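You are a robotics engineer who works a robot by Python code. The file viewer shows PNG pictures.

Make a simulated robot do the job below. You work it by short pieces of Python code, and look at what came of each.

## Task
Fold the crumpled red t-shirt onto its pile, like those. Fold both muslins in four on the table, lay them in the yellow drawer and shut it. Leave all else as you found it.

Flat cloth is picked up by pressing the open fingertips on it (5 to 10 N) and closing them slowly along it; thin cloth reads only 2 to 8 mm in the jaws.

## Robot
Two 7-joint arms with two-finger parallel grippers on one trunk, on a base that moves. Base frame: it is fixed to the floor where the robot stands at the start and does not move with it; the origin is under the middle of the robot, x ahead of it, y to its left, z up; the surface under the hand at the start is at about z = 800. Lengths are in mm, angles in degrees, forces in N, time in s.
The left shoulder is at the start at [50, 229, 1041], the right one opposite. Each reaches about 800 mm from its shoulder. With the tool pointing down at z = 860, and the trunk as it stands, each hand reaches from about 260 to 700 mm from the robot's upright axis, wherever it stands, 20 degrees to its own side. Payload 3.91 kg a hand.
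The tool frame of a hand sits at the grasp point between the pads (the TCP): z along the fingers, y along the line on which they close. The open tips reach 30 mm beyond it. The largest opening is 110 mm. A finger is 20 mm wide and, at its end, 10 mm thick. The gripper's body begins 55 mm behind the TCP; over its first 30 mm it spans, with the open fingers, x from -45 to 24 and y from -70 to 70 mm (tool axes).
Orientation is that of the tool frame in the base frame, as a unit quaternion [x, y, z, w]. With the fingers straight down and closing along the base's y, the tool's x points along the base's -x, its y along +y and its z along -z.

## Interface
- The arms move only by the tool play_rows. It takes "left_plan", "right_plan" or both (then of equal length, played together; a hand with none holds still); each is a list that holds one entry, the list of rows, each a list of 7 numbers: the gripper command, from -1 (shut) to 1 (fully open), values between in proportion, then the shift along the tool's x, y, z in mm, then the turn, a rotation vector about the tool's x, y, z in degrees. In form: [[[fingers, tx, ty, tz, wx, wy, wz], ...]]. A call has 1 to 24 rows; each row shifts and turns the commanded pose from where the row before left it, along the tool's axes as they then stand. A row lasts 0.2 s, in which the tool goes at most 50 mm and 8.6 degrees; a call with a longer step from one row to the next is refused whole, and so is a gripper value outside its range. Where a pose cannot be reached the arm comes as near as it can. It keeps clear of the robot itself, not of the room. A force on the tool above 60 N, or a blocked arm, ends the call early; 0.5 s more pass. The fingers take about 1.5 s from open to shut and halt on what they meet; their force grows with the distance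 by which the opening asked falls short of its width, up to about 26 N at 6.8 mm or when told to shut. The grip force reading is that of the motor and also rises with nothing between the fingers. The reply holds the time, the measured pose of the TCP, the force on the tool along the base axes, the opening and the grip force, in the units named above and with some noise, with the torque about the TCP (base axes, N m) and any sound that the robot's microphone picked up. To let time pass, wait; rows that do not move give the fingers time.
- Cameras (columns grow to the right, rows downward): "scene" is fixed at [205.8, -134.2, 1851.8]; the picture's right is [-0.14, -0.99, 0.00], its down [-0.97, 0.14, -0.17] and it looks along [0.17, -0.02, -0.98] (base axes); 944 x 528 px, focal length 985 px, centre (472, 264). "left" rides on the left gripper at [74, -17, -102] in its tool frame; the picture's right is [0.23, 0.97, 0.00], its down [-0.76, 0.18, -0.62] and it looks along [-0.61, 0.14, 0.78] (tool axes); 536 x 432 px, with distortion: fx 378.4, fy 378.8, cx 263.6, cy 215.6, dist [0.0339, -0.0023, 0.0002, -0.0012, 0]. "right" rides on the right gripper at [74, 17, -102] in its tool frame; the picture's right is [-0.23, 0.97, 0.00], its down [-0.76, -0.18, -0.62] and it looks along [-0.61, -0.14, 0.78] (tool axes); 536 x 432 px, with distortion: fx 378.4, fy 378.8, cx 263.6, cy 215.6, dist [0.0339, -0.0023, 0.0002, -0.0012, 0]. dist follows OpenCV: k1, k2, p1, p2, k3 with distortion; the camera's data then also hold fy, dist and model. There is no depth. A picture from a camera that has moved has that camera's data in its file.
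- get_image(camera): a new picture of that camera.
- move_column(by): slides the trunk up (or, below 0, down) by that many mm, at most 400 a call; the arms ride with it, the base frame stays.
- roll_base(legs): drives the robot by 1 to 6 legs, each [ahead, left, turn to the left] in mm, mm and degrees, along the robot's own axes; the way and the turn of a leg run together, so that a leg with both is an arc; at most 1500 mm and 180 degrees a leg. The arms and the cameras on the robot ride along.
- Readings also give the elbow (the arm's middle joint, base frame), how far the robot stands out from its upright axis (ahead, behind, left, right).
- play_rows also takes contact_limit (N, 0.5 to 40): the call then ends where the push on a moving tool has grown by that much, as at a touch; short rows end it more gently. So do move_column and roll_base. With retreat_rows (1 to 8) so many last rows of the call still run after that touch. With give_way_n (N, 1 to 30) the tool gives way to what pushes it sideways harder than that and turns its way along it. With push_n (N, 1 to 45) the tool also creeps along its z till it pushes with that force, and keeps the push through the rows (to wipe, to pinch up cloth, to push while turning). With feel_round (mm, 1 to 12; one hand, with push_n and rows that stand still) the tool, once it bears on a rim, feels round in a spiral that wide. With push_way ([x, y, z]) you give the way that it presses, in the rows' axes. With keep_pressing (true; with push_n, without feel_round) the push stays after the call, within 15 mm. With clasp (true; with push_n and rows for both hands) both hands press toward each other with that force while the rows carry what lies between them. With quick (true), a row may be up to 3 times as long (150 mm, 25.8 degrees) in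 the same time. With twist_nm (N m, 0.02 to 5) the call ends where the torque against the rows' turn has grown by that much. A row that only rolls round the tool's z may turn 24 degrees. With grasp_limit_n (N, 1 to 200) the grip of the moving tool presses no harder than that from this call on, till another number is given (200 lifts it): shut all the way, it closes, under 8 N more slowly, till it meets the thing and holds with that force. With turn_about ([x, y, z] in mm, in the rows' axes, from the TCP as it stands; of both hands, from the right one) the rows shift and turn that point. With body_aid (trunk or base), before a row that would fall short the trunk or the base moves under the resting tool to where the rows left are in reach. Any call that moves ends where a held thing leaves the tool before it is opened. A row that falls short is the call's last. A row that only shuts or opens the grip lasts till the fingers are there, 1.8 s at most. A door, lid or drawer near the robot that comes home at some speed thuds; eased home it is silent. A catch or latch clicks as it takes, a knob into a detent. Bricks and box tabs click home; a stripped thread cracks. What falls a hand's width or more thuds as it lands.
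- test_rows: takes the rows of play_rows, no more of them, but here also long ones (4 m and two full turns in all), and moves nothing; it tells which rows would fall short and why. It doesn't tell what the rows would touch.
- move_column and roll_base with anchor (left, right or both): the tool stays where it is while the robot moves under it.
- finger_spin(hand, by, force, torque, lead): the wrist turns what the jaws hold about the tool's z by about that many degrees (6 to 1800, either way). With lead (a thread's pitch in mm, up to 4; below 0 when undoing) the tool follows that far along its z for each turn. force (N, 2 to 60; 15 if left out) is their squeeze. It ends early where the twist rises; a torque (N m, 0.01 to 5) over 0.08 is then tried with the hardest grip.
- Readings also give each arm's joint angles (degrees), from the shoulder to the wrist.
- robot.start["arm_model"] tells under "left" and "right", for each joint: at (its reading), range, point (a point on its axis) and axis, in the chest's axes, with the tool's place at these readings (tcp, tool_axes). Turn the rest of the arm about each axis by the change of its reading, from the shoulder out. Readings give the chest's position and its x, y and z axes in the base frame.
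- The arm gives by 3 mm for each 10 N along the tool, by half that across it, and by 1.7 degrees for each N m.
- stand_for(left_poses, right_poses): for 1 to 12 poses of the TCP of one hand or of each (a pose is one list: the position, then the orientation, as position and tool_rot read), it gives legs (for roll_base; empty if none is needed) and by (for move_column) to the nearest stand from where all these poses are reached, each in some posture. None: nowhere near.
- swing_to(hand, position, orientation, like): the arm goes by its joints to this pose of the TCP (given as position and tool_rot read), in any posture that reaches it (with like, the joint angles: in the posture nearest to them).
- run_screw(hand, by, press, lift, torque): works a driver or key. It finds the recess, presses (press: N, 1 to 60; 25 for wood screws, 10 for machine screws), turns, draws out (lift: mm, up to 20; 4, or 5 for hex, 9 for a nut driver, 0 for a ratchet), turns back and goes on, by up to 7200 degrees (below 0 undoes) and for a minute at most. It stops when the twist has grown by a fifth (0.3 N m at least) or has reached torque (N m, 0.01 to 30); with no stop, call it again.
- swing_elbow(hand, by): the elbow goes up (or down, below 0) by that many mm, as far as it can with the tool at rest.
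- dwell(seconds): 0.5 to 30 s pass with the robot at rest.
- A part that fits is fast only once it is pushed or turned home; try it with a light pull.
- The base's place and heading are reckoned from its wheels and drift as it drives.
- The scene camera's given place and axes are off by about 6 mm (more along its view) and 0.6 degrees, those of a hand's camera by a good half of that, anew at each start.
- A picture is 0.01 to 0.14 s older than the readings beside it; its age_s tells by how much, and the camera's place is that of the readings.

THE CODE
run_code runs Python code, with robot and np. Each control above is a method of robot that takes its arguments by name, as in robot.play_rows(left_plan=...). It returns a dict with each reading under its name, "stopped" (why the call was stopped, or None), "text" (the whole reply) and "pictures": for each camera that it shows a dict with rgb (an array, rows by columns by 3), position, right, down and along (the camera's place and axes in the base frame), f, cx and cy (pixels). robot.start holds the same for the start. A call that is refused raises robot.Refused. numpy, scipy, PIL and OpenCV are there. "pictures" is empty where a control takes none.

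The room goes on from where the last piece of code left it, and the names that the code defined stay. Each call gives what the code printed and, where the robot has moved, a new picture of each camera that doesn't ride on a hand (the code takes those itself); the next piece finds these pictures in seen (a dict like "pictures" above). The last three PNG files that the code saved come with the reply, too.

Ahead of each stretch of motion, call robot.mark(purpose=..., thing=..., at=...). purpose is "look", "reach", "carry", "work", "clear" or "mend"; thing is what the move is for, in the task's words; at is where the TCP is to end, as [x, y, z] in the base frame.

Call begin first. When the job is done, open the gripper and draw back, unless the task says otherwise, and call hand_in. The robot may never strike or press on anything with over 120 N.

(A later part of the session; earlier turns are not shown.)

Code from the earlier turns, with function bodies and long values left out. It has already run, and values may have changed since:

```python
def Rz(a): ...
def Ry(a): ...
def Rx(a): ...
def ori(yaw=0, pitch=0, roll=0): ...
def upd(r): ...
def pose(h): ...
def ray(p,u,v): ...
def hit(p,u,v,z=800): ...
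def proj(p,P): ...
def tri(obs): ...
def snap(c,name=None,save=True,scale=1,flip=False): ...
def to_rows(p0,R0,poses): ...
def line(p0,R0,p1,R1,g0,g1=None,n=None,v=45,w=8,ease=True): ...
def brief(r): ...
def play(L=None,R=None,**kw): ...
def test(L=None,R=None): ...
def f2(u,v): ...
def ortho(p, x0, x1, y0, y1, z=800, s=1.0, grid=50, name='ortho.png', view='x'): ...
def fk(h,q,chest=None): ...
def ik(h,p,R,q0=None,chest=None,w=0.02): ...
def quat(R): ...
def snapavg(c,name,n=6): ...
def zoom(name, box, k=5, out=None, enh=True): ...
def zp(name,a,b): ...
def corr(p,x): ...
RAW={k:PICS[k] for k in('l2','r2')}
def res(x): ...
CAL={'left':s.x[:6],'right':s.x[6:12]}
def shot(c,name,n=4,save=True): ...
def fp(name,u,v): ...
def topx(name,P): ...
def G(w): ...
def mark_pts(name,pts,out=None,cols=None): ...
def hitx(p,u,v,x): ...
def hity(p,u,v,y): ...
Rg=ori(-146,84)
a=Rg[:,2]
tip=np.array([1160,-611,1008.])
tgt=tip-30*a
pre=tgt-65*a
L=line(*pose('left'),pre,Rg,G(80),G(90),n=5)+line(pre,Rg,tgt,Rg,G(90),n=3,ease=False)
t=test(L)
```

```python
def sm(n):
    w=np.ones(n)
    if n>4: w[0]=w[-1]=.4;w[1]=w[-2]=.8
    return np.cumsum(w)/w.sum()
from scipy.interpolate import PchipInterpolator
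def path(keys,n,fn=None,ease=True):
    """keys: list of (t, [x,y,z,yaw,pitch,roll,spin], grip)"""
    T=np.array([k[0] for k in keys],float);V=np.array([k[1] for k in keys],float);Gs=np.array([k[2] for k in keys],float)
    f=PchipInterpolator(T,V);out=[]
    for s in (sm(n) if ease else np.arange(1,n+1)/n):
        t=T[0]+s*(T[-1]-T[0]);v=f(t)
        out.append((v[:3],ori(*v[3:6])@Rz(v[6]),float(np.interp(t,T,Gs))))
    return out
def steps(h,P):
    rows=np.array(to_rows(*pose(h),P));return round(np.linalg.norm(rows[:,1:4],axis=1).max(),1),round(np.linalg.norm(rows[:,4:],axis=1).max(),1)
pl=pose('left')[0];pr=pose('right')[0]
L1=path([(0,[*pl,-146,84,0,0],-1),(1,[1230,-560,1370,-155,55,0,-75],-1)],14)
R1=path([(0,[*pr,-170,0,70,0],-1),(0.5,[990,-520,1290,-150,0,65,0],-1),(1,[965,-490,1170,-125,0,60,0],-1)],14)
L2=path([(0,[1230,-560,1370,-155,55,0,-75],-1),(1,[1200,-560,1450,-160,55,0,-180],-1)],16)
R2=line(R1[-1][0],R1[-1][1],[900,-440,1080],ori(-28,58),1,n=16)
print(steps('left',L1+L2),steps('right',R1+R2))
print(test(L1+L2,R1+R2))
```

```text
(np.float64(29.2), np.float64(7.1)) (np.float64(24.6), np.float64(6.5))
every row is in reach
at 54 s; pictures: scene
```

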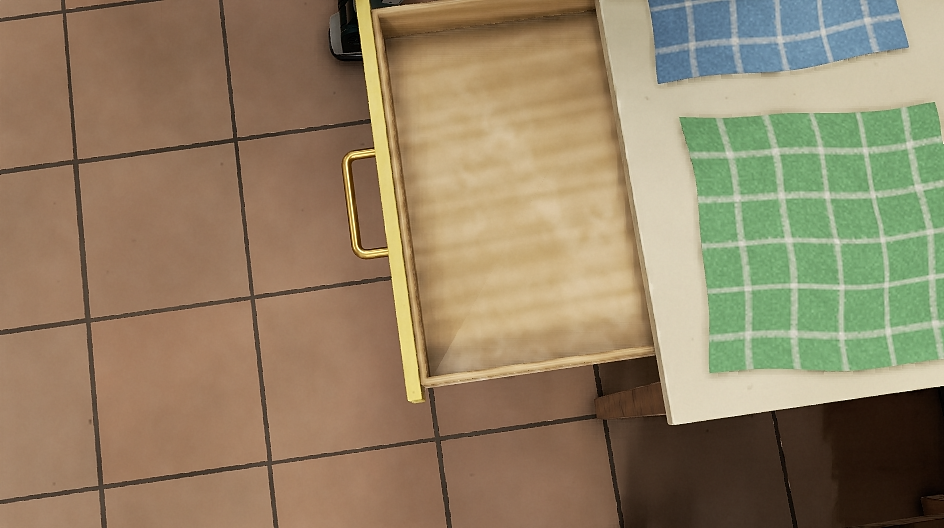

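```python
robot.mark(purpose='work',thing='red t-shirt: turn it upright by the shoulder',at=[1230,-560,1370])
r=play(L=L1,R=R1[:-1]+[(R1[-1][0],R1[-1][1],-1)]);brief(r)
robot.mark(purpose='reach',thing='second shoulder of the red t-shirt',at=[900,-440,1080])
R2=[(p_,R_,G(90)) for p_,R_,g_ in R2]
r=play(L=[L1[-1]]+L2,R=[(R1[-1][0],R1[-1][1],G(30))]+R2);brief(r)
shot('right','r11');shot('left','l11')
```

```text
t=56.8 stopped=None
 left: p=[1232.0, -561.2, 1369.7] q=[0.569, 0.679, -0.42, -0.198] F=[-0.1, -0.1, -0.5] w=2.9 gf=26.2 J=[131.0, 39.0, -100.1, 77.5, 143.6, -62.7, 46.5]
 right: p=[965.6, -488.7, 1170.5] q=[0.769, 0.4, 0.228, 0.444] F=[0.3, 0.0, 0.2] w=3.6 gf=10.4 J=[94.0, 75.8, -77.9, 130.3, 95.4, -41.8, 96.4]
 base=[1102.6, -51.3, -86.5] chest=[1104.2, -50.7, 1191.6]
t=60.7 stopped=None
 left: p=[1200.1, -560.6, 1450.5] q=[-0.156, 0.874, -0.078, -0.453] F=[-0.1, -0.1, -0.9] w=2.9 gf=26.0 J=[131.7, 25.3, -91.1, 54.9, 144.1, -77.8, 150.0]
 right: p=[899.8, -440.6, 1079.4] q=[0.212, 0.848, -0.114, 0.472] F=[0.5, 0.0, 0.1] w=90.3 gf=0.1 J=[79.3, 94.2, -82.4, 133.2, 118.8, -34.5, -36.0]
 base=[1102.6, -51.3, -86.5] chest=[1104.1, -50.8, 1191.8]
at 61 s; pictures: scene, r11.png, l11.png
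```

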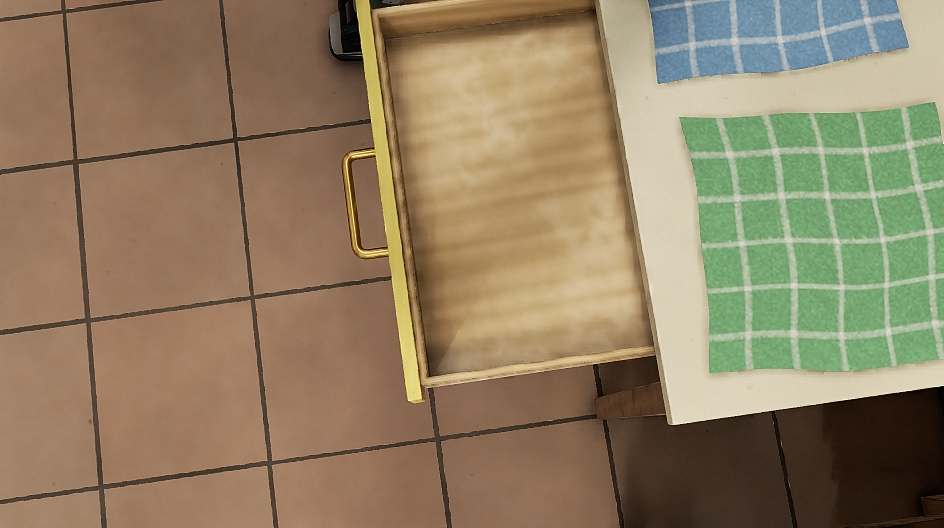

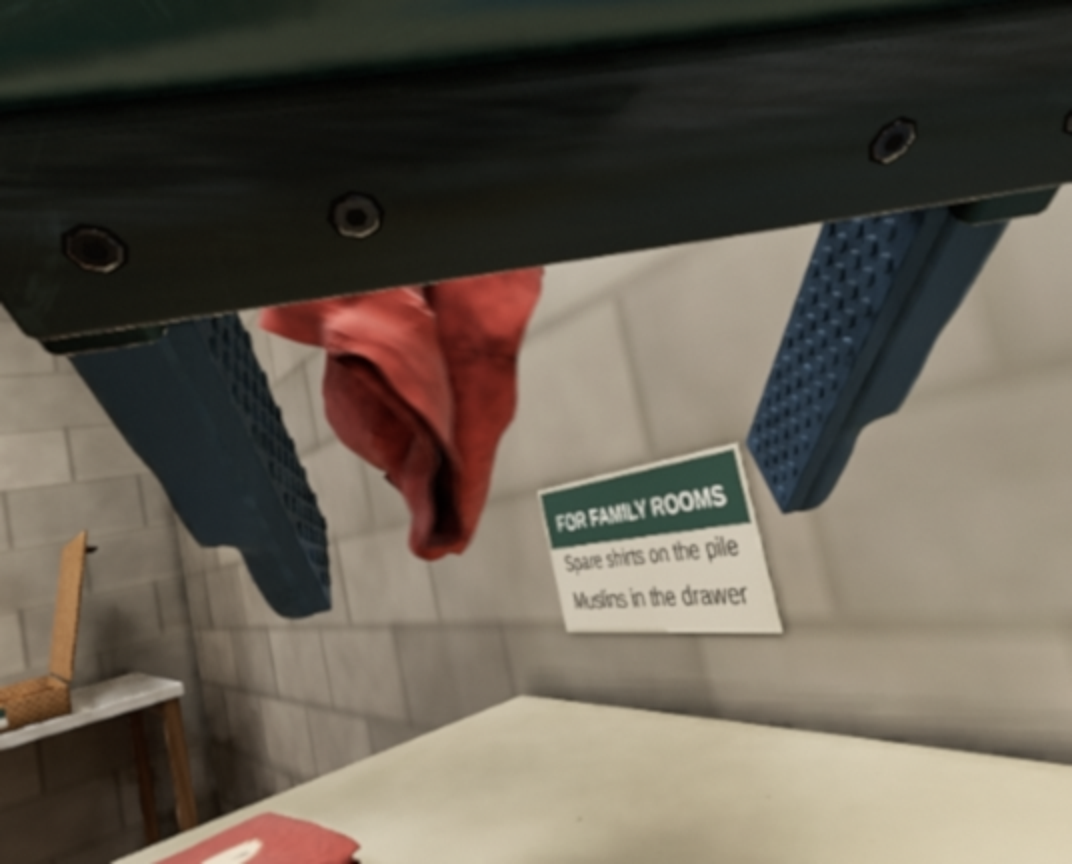

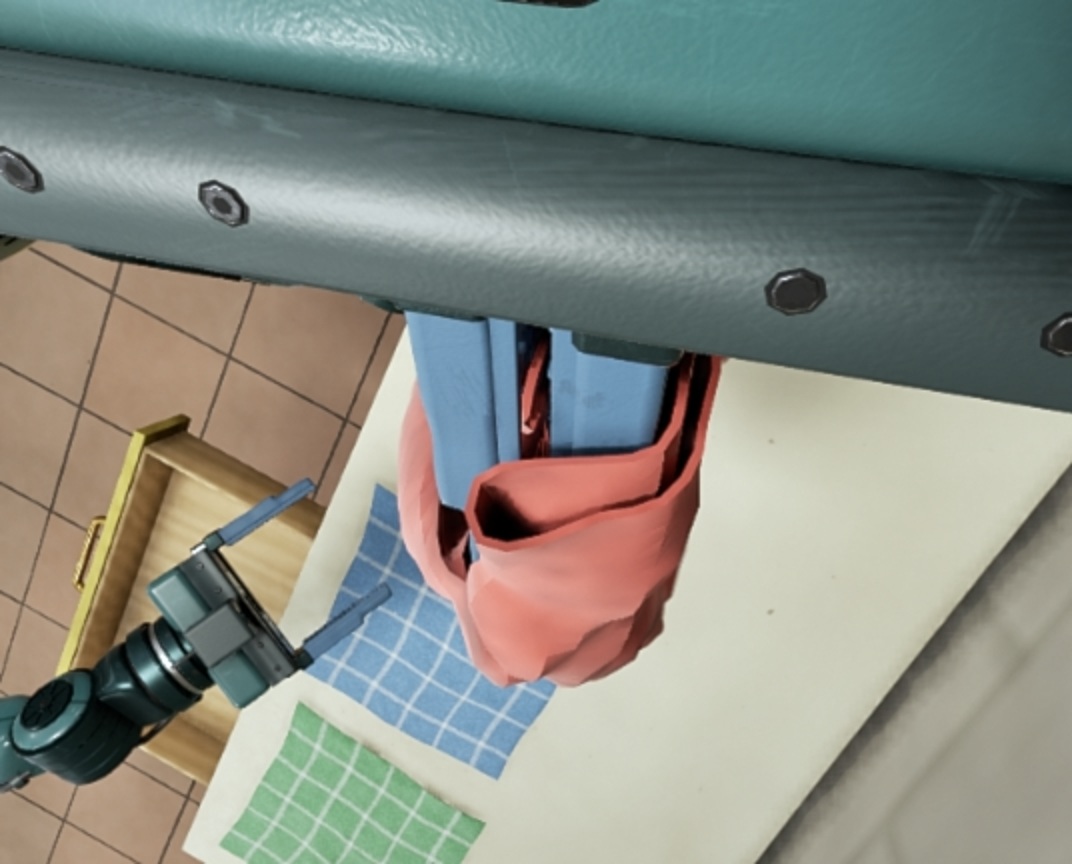

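```python
R=line(*pose('right'),[900,-440,1200],ori(-12,68),G(90),1)
t=test(None,R);print(t)
if 'every row' in t:
    r=play(R=R);brief(r)
    shot('right','r12')
    zoom('r12',(250,230,800,830),3)
```

```text
every row is in reach
t=64.5 stopped=None
 left: p=[1199.9, -560.8, 1449.9] q=[-0.155, 0.874, -0.079, -0.453] F=[-0.1, -0.1, -1.1] w=2.9 gf=26.5 J=[131.6, 25.3, -91.1, 55.0, 144.1, -77.8, 149.8]
 right: p=[900.0, -439.7, 1200.7] q=[0.089, 0.826, -0.057, 0.553] F=[0.0, 0.2, 0.1] w=110.0 gf=0.0 J=[87.8, 89.0, -71.4, 121.0, 147.3, -54.6, -51.7]
 base=[1102.6, -51.3, -86.5] chest=[1104.1, -50.8, 1191.7]
at 65 s; pictures: scene, r12.png, z_r12.png
```

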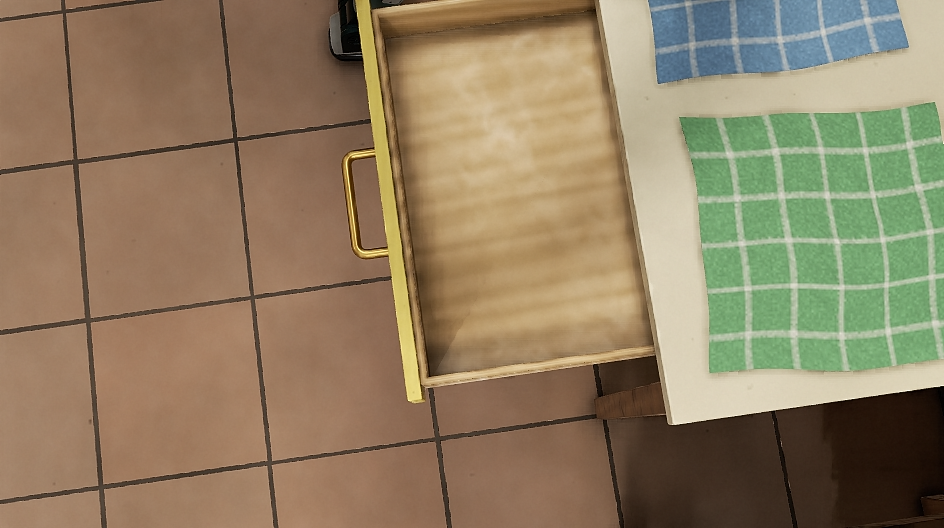

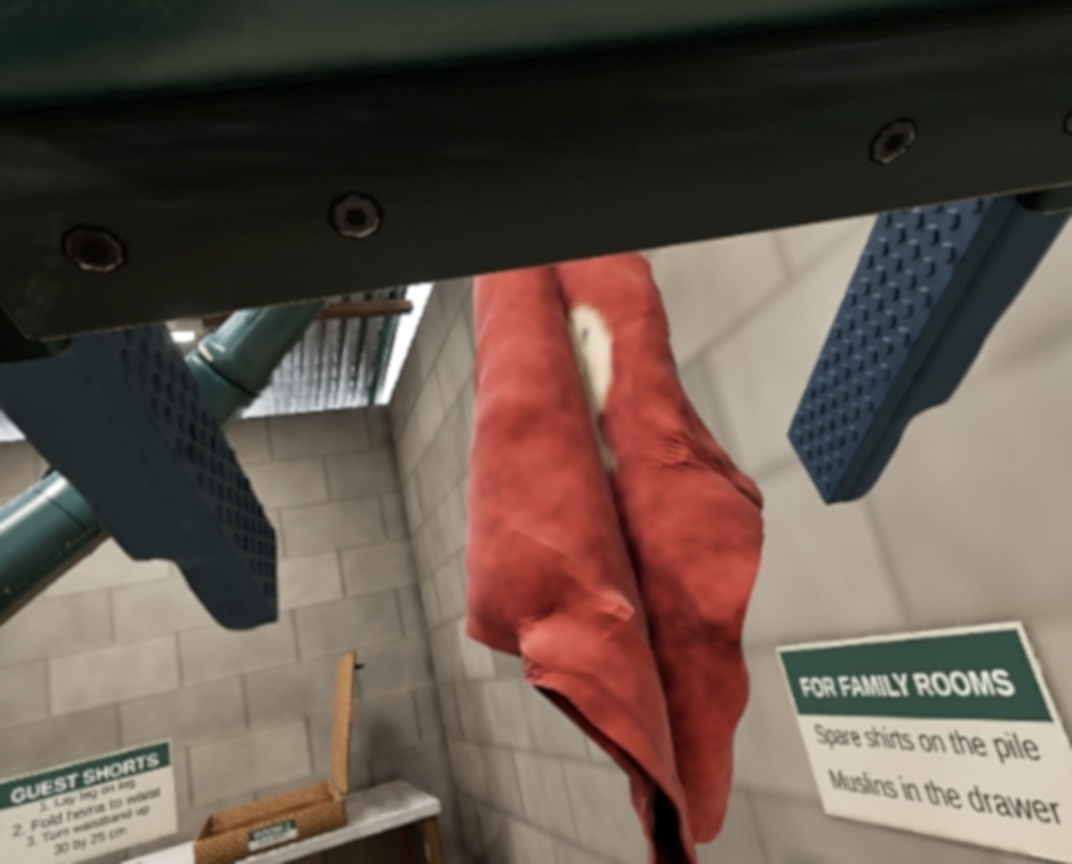

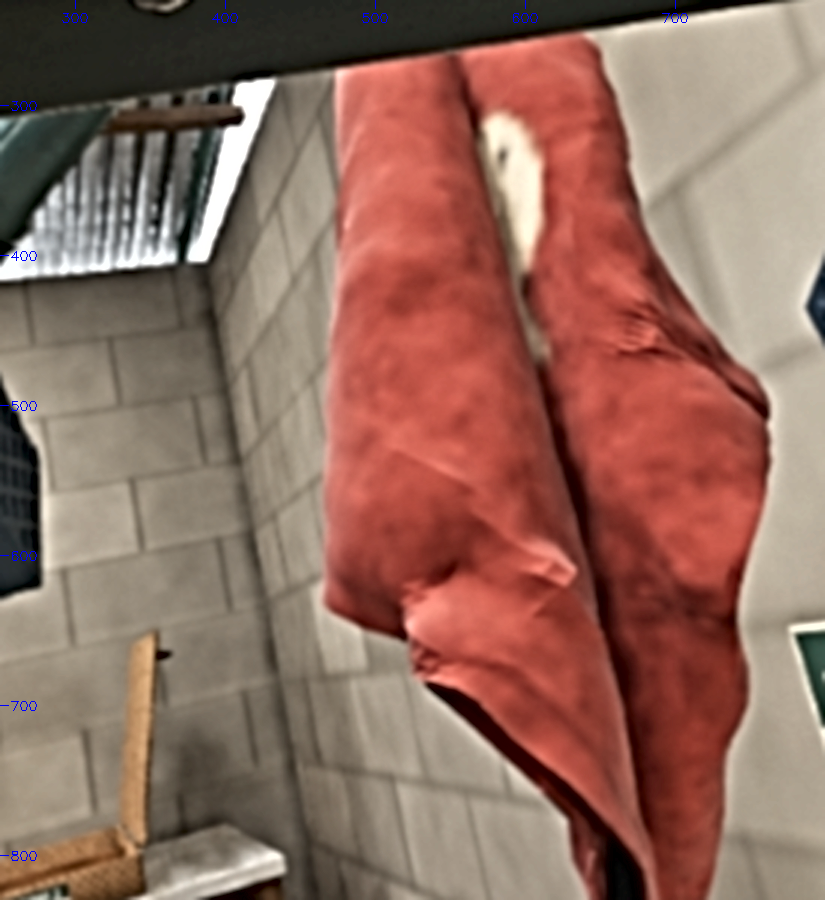

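```python
for n,a,b in [('hem bump',(326,345),(528,662)),('hem left',(263,320),(468,635)),('pinch mark',(430,312),(632,610)),('sleeve low?',(514,415),(715,840)),('sleeve2',(520,345),(748,700))]:
    X,e=tri([fp('r11',*a),fp('r12',*b)]);print(n,X,np.round(e,1))
for n,uv in [('eye',(585,335)),('bump',(762,505)),('top right',(645,255)),('low',(712,840)),('mid',(748,700))]:
    print(n,[hitx(*fp('r12',*uv),x) for x in (1100,1150,1200,1250)])
print([hitx(*fp('r11',435,558),x) for x in (1100,1150,1200,1250)])
zoom('r11',(240,250,580,580),6)
zoom('r12',(520,230,820,864),3)
```

```text
hem bump [1125.2 -490.4 1158.5] [0.5 0.5]
hem left [1140.9 -469.2 1175.9] [0.4 0.4]
pinch mark [1116.2 -541.8 1170.6] [0.5 0.5]
sleeve low? [1010.8 -505.3 1099.7] [2.3 2.3]
sleeve2 [1041.8 -541.4 1131.5] [2.5 2.5]
eye [array([1100. , -544.3, 1303. ]), array([1150. , -568.1, 1324.5]), array([1200. , -592. , 1346.1]), array([1250. , -615.8, 1367.6])]
bump [array([1100. , -614.6, 1205.9]), array([1150. , -649.5, 1212. ]), array([1200. , -684.5, 1218.2]), array([1250. , -719.4, 1224.4])]
top right [array([1100. , -589.1, 1345.2]), array([1150. , -620. , 1373.5]), array([1200. , -651. , 1401.7]), array([1250. , -681.9, 1429.9])]
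low [array([1100. , -544.4, 1075.3]), array([1150. , -568.2, 1060.8]), array([1200. , -592. , 1046.4]), array([1250. , -615.9, 1031.9])]
mid [array([1100. , -578.2, 1122.5]), array([1150. , -607.3, 1115.6]), array([1200. , -636.5, 1108.6]), array([1250. , -665.7, 1101.6])]
[array([1100. , -512.7, 1053.9]), array([1150. , -537.4, 1051.8]), array([1200. , -562.1, 1049.7]), array([1250. , -586.7, 1047.6])]
at 65 s; pictures: z_r11.png, z_r12.png
```

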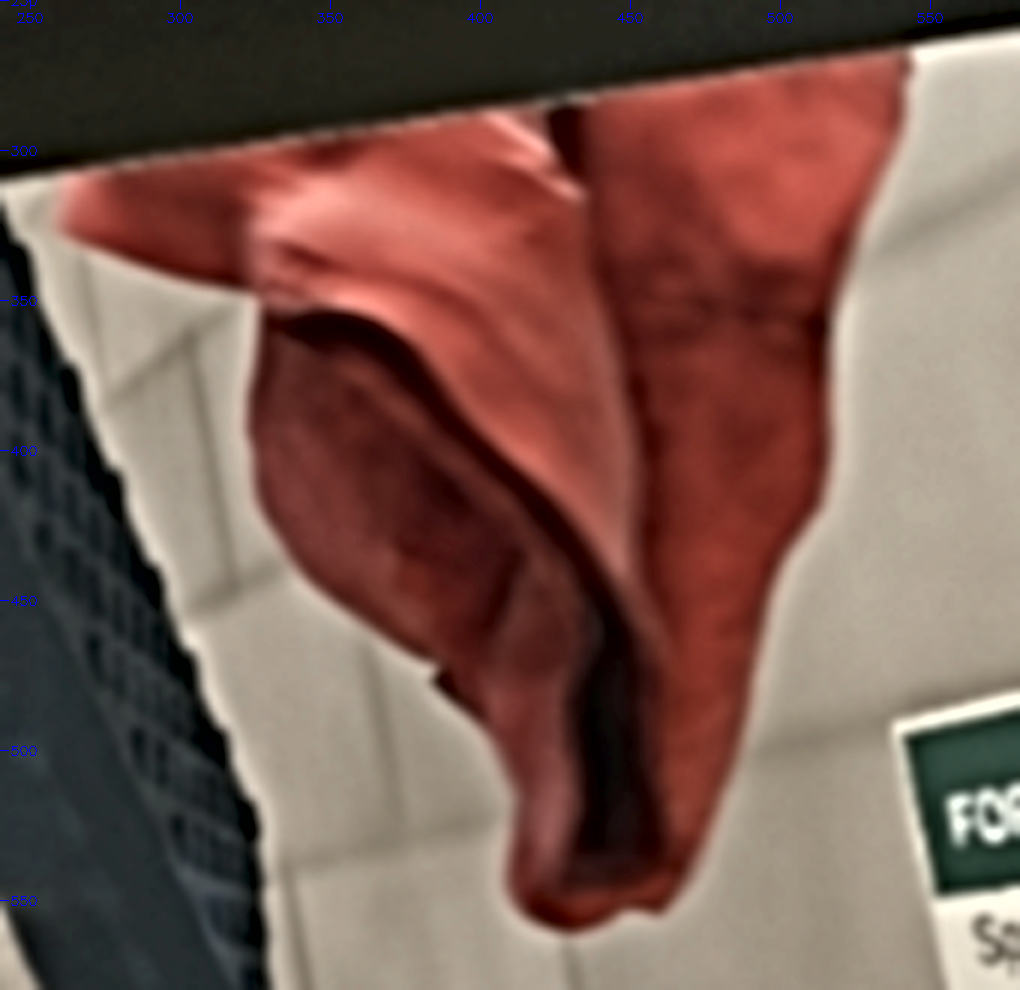

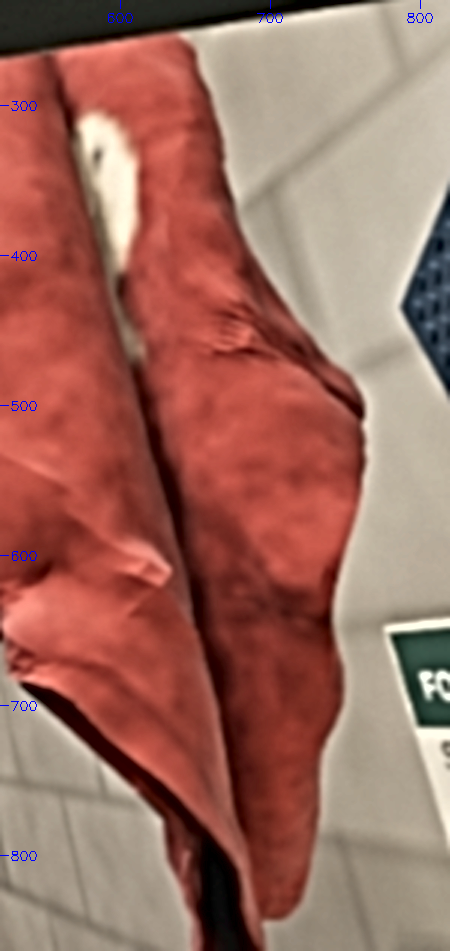

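```python
print('edge',hit(*fp('l11',410,322),798),hit(*fp('l11',182,848),798),hit(*fp('l11',300,560),798))
p=corr(RAW['l2'],CAL['left']);print('edge l2',hit(*fp('l2',5,803),798),hit(*fp('l2',250,860),798))
print('blue',[hit(*fp('l11',*uv),800) for uv in[(376,484),(500,778)]])
pl=pose('left')[0]
for z,pit in [(1330,10),(1340,20),(1360,20)]:
    L=path([(0,[*pl,20,-55,0,0],-1),(0.5,[1200,-540,(pl[2]+z)/2-20,-20,-15,10,0],-1),(1,[1200,-540,z,-95,pit,0,0],-1)],20)
    print(z,pit,steps('left',L),test(L))
```

```text
edge [1019.  -347.6  798. ] [ 193.8 -371.6  798. ] [ 692.4 -348.7  798. ]
edge l2 [1627.2 -323.   798. ] [1459.3 -329.   798. ]
blue [array([ 832.7, -391.5,  800. ]), array([ 571.6, -689.9,  800. ])]
1330 10 (np.float64(10.8), np.float64(10.1)) left hand would fall short: row 7, 8, 9, 10, 11, 12, 13, 14, 15, 16, 17, 18 (row 7: joint 5, 6 at its end (1 is at the shoulder); short by 10.0 mm and 8.0 degrees; another posture of the arm reaches the last pose; with body_aid the robot looks for a place from which the rows are in reach)
1340 20 (np.float64(10.3), np.float64(10.7)) left hand would fall short: row 7, 8, 9, 10, 11, 12, 13, 14, 15, 16, 17, 18 (row 7: joint 5, 6 at its end (1 is at the shoulder); short by 10.0 mm and 8.0 degrees; another posture of the arm reaches the last pose; with body_aid the robot looks for a place from which the rows are in reach)
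1360 20 (np.float64(9.3), np.float64(10.7)) left hand would fall short: row 6, 7, 8, 9, 10, 11, 12, 13, 14, 15, 16, 17, 18, 19 (row 6: joint 5, 6 at its end (1 is at the shoulder); short by 3.0 mm and 3.0 degrees; another posture of the arm reaches the last pose; with body_aid the robot looks for a place from which the rows are in reach)
at 65 s; pictures: scene
```

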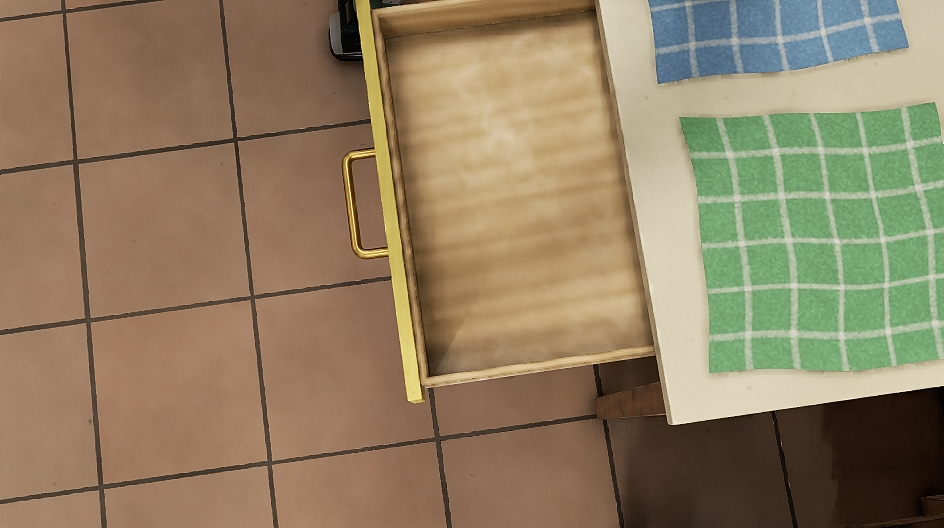

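```python
for z,o in [(1330,(-95,10,0)),(1330,(-90,18,-8)),(1330,(-80,15,-15)),(1360,(-90,22,-10)),(1300,(-90,10,-8))]:
    L=line(*pose('left'),[1190,-540,z],ori(*o),-1)
    print(z,o,len(L),steps('left',L),test(L), ik('left',L[-1][0],L[-1][1],[130,25,-100,70,110,-100,40]))
```

```text
1330 (-95, 10, 0) 18 (np.float64(7.4), np.float64(7.7)) every row is in reach (array([ 131.1,   11. ,  -95.4,   59. ,  117.4, -105. ,   42.1]), np.float64(0.004957494956306082))
1330 (-90, 18, -8) 18 (np.float64(7.4), np.float64(7.5)) every row is in reach (array([131.6,  18.6, -93.8,  70.7, 115.8, -93.9,  50.6]), np.float64(0.0019434217330857508))
1330 (-80, 15, -15) 17 (np.float64(7.9), np.float64(7.3)) every row is in reach (array([131.1,  20.4, -93.7,  71.3, 118.4, -91.4,  59.6]), np.float64(0.0037089591244057604))
1360 (-90, 22, -10) 18 (np.float64(5.7), np.float64(7.6)) every row is in reach (array([133.7,  18.8, -92.3,  68.8, 115.1, -93.1,  49.1]), np.float64(0.0016339686950389049))
1300 (-90, 10, -8) 17 (np.float64(9.8), np.float64(7.8)) every row is in reach (array([128.1,  17.5, -94.6,  68.5, 119.4, -96.7,  50.1]), np.float64(0.0017128519792951379))
at 65 s; pictures: scene
```

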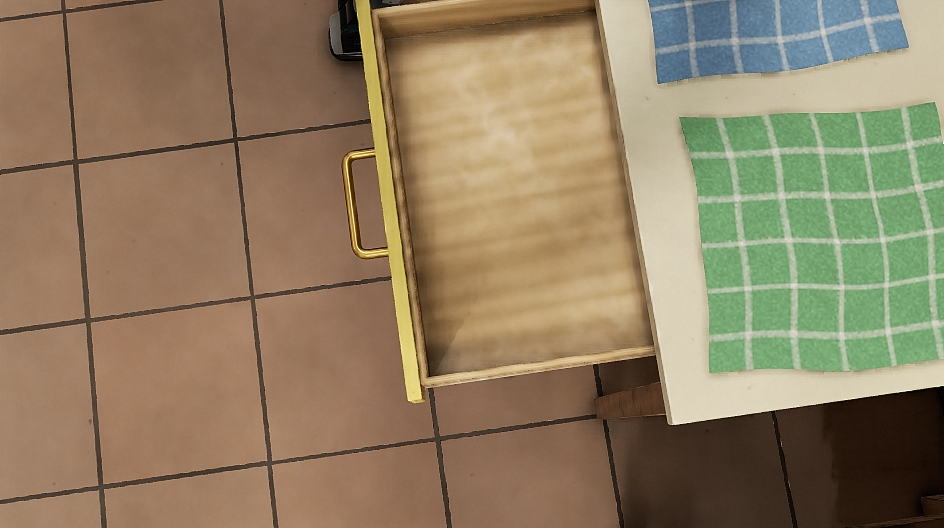

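```python
L=line(*pose('left'),[1190,-540,1335],ori(-95,10,0),-1)
R=line(*pose('right'),[900,-430,1090],ori(-10,62),1,n=len(L))
t=test(L,R);print(t)
if 'every row' in t:
    robot.mark(purpose='work',thing='red t-shirt: unwind the sleeve and turn the free shoulder in',at=[1190,-540,1335])
    r=play(L=L,R=R);brief(r)
    shot('right','r13');shot('left','l13')
```

```text
every row is in reach
t=68.5 stopped=None
 left: p=[1189.8, -540.0, 1334.7] q=[0.734, 0.674, -0.064, 0.059] F=[0.2, -0.1, -0.8] w=2.9 gf=26.2 J=[130.2, 10.5, -93.0, 57.7, 115.5, -106.7, 42.2]
 right: p=[900.6, -430.6, 1089.6] q=[0.074, 0.852, -0.048, 0.517] F=[0.1, 0.1, 0.4] w=110.0 gf=0.1 J=[76.3, 90.9, -79.5, 124.4, 142.8, -47.6, -66.7]
 base=[1102.6, -51.3, -86.5] chest=[1104.2, -50.8, 1192.0]
at 69 s; pictures: scene, r13.png, l13.png
```

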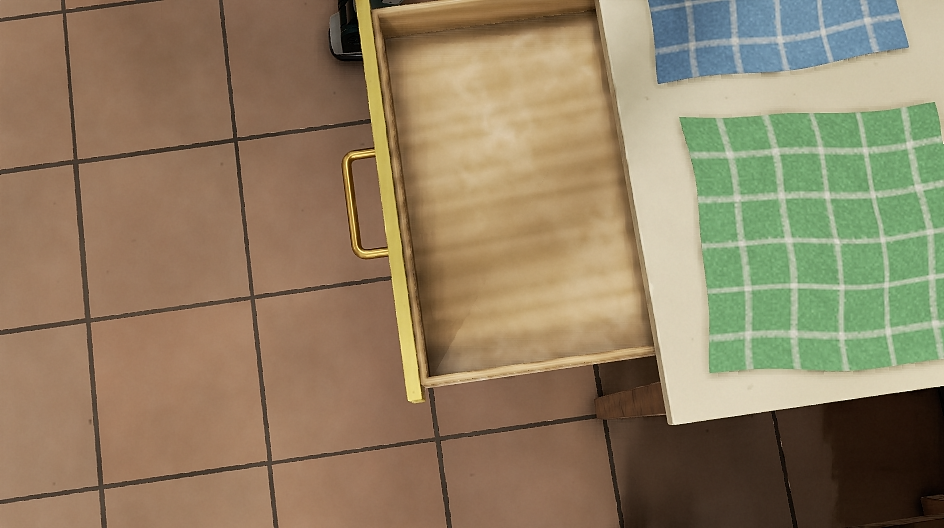

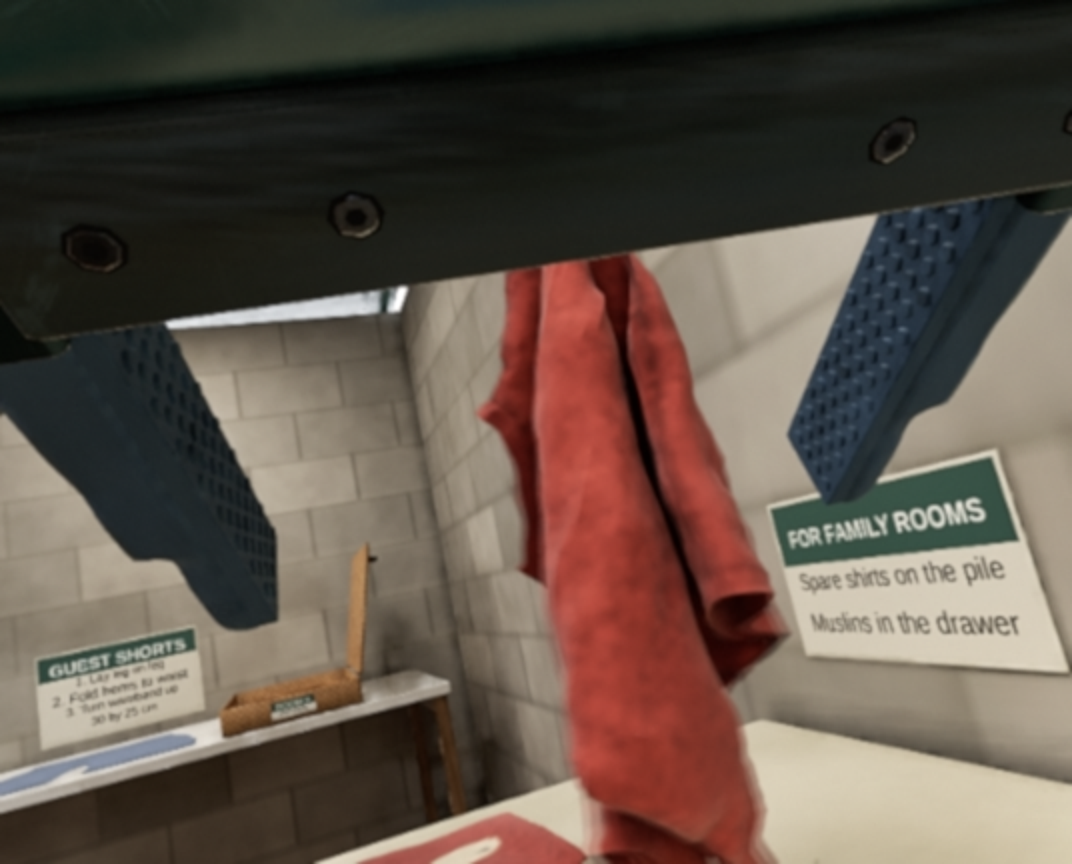

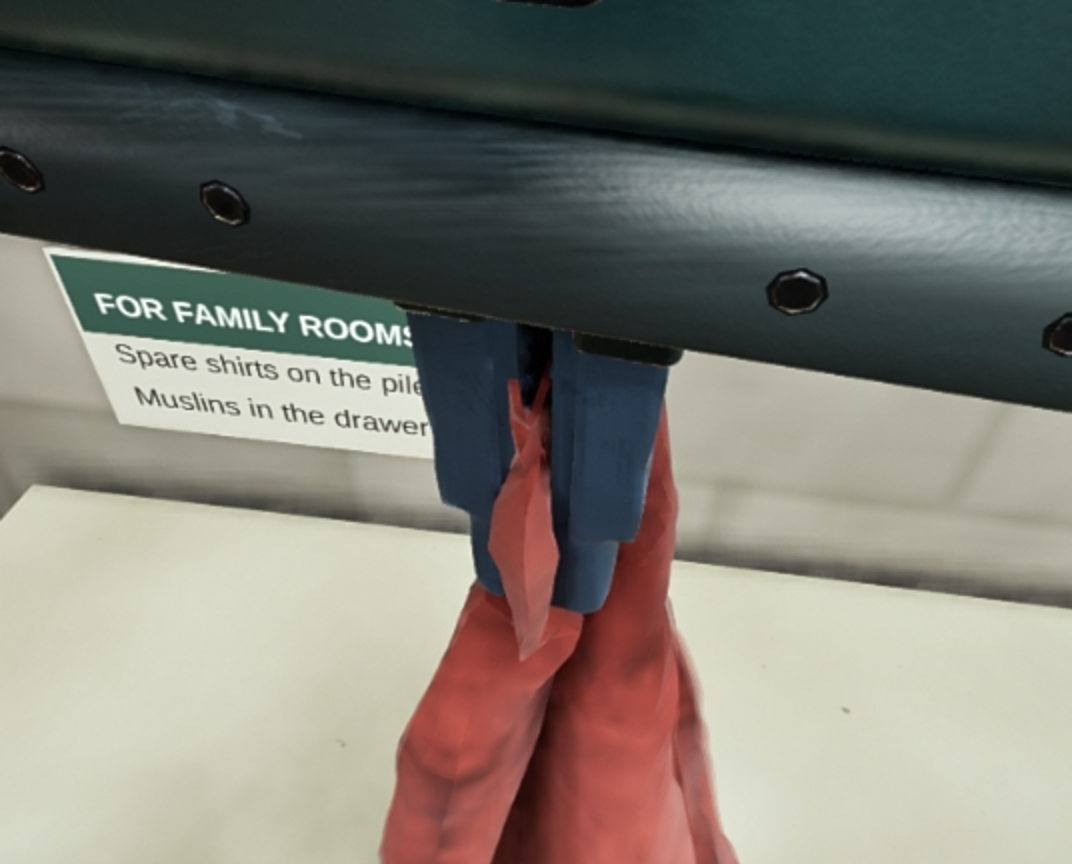

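```python
import time;time.sleep(1.5)
shot('right','r13')
for n,uv in [('neck1',(480,412)),('neck2',(523,570)),('sh',(580,780)),('sl',(590,858)),('pit',(765,850)),('hem',(788,632))]:
    print(n,[hitx(*fp('r13',*uv),x) for x in (1130,1170,1210,1250)])
for o in [(-45,65,0),(-60,70,0),(-50,55,0)]:
    R=line(*pose('right'),[1040,-400,960],ori(*o),1);print(o,test(None,R))
```

```text
neck1 [array([1130. , -473.8, 1145.5]), array([1170. , -483.6, 1154.6]), array([1210. , -493.3, 1163.6]), array([1250. , -503.1, 1172.6])]
neck2 [array([1130. , -480.1, 1067.7]), array([1170. , -490.6, 1067.8]), array([1210. , -501.1, 1067.8]), array([1250. , -511.6, 1067.9])]
sh [array([1130. , -487.8,  972.3]), array([1170. , -499.2,  961.5]), array([1210. , -510.5,  950.7]), array([1250. , -521.9,  939.9])]
sl [array([1130. , -485.5,  940.7]), array([1170. , -496.6,  926.3]), array([1210. , -507.7,  911.8]), array([1250. , -518.8,  897.4])]
pit [array([1130. , -569.3,  920.5]), array([1170. , -590. ,  903.7]), array([1210. , -610.7,  887. ]), array([1250. , -631.4,  870.2])]
hem [array([1130. , -610.1, 1011.6]), array([1170. , -635.5, 1005.3]), array([1210. , -660.8,  998.9]), array([1250. , -686.2,  992.6])]
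(-45, 65, 0) right hand would fall short: row 5, 6 (row 5: joint 4 at its end (1 is at the shoulder); short by 12.0 mm and 2.0 degrees; the last pose is in reach with the trunk moved by 50.0 mm; with body_aid the robot looks for a place from which the rows are in reach)
(-60, 70, 0) right hand would fall short: row 5, 6, 7, 8, 9 (row 5: joint 4 at its end (1 is at the shoulder); short by 15.0 mm and 4.0 degrees; the last pose is in reach with the trunk moved by 50.0 mm; with body_aid the robot looks for a place from which the rows are in reach)
(-50, 55, 0) right hand would fall short: row 5, 6, 7, 8 (row 5: joint 4 at its end (1 is at the shoulder); short by 15.0 mm and 3.0 degrees; the last pose is in reach with the trunk moved by 50.0 mm; with body_aid the robot looks for a place from which the rows are in reach)
at 72 s; pictures: scene, r13.png
```

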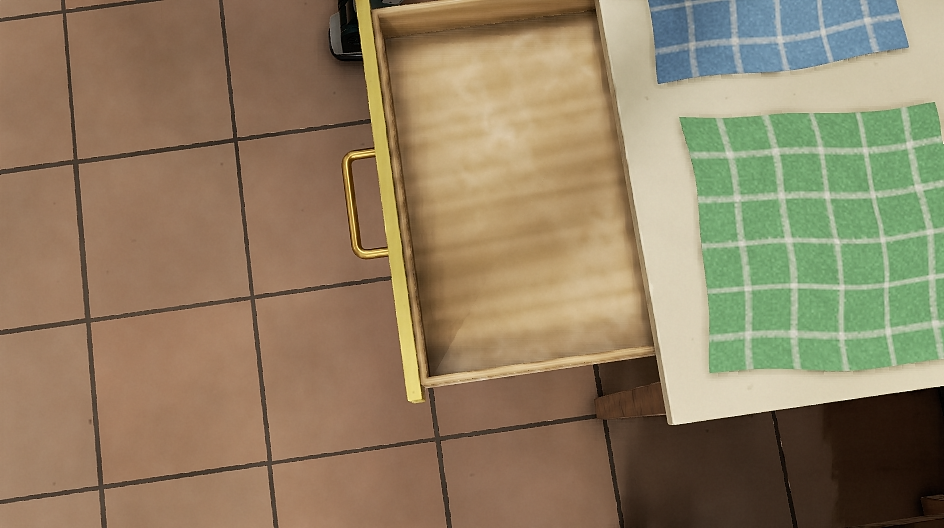

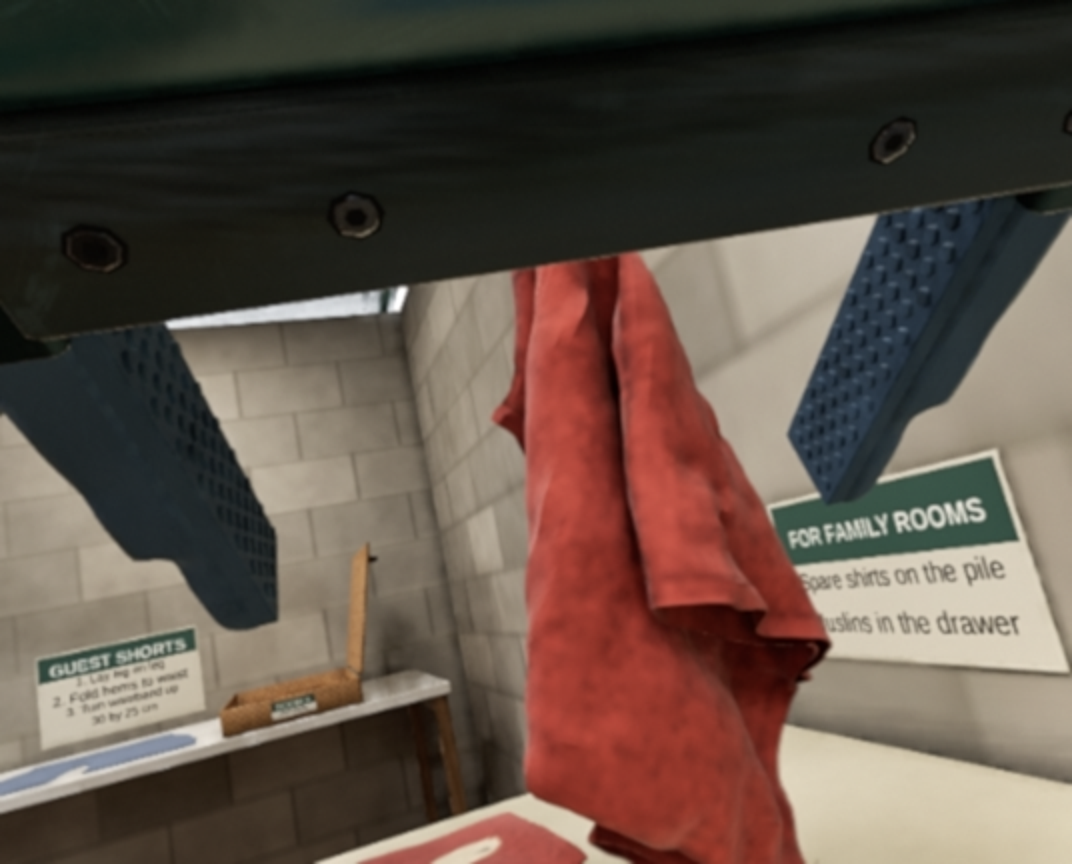

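```python
Rl=ori(-95,18,0)@Rz(-75)
L=line(*pose('left'),[1180,-560,1370],Rl,-1,n=14)
R=line(*pose('right'),[950,-450,1010],ori(-18,60),1,n=14)
t=test(L,R);print(t)
if 'every row' in t:
    robot.mark(purpose='reach',thing='second shoulder of the red t-shirt',at=[950,-450,1010])
    r=play(L=L,R=R);brief(r)
    time.sleep(2)
    shot('right','r14')
```

```text
every row is in reach
t=76.6 stopped=None
 left: p=[1178.7, -559.5, 1370.7] q=[0.174, 0.972, -0.158, 0.016] F=[-0.1, 0.1, -0.6] w=2.9 gf=26.3 J=[135.9, 6.5, -99.8, 50.9, 117.4, -100.7, 111.9]
 right: p=[949.1, -449.2, 1009.5] q=[0.132, 0.857, -0.077, 0.492] F=[0.1, 0.1, 0.1] w=110.0 gf=0.0 J=[69.1, 81.1, -86.3, 126.7, 121.1, -27.6, -52.1]
 base=[1102.6, -51.3, -86.5] chest=[1103.8, -50.6, 1192.8]
at 79 s; pictures: scene, r14.png
```

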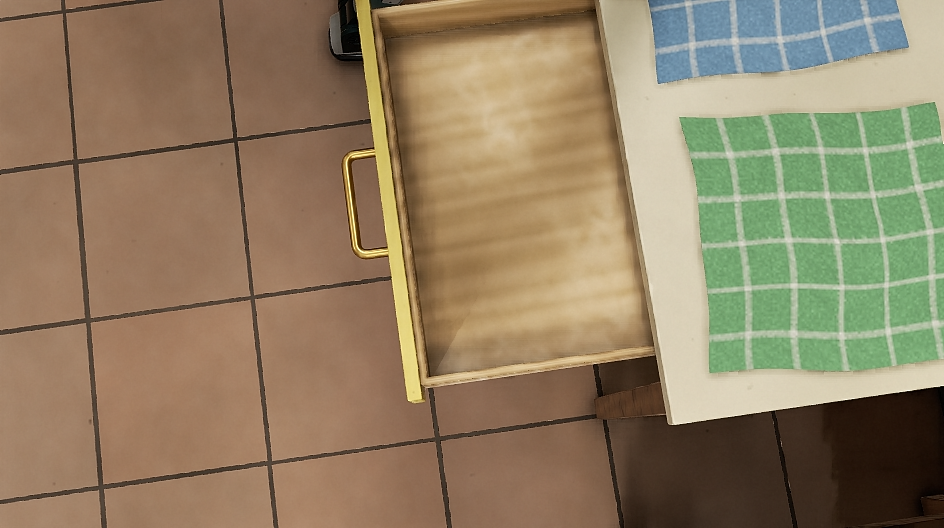

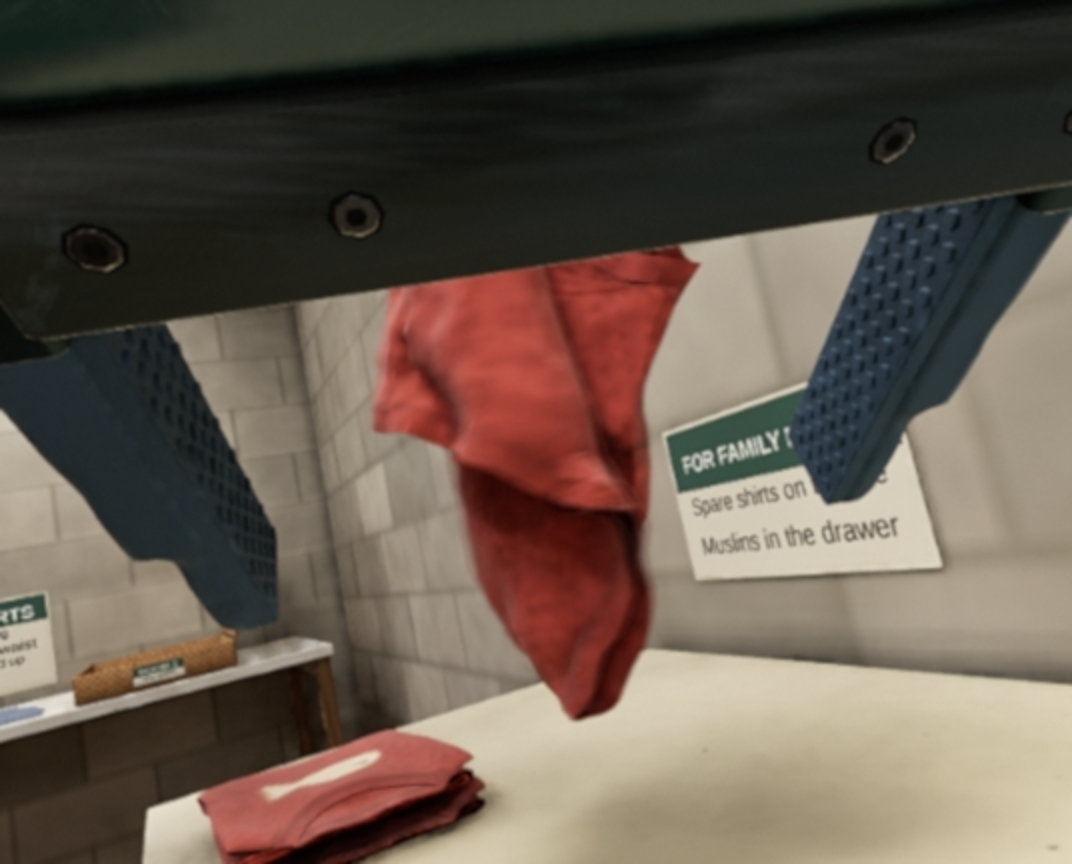

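```python
shot('right','r14');zoom('r14',(340,230,740,740),4)
R=line(*pose('right'),[975,-440,1085],ori(-24,68),1)
t=test(None,R);print(t)
if 'every row' in t:
    r=play(R=R);brief(r)
    shot('right','r15')
```

```text
every row is in reach
t=82.6 stopped=None
 left: p=[1178.9, -559.7, 1370.4] q=[0.174, 0.972, -0.158, 0.016] F=[0.1, 0.2, -0.7] w=2.9 gf=26.2 J=[135.9, 6.5, -99.8, 51.0, 117.4, -100.6, 111.7]
 right: p=[975.7, -440.2, 1085.4] q=[0.175, 0.811, -0.115, 0.546] F=[0.2, 0.3, 0.3] w=110.0 gf=0.0 J=[74.6, 83.5, -82.4, 136.3, 109.3, -20.2, -28.1]
 base=[1102.6, -51.3, -86.5] chest=[1103.8, -50.7, 1192.8]
at 83 s; pictures: scene, r14.png, z_r14.png, r15.png
```

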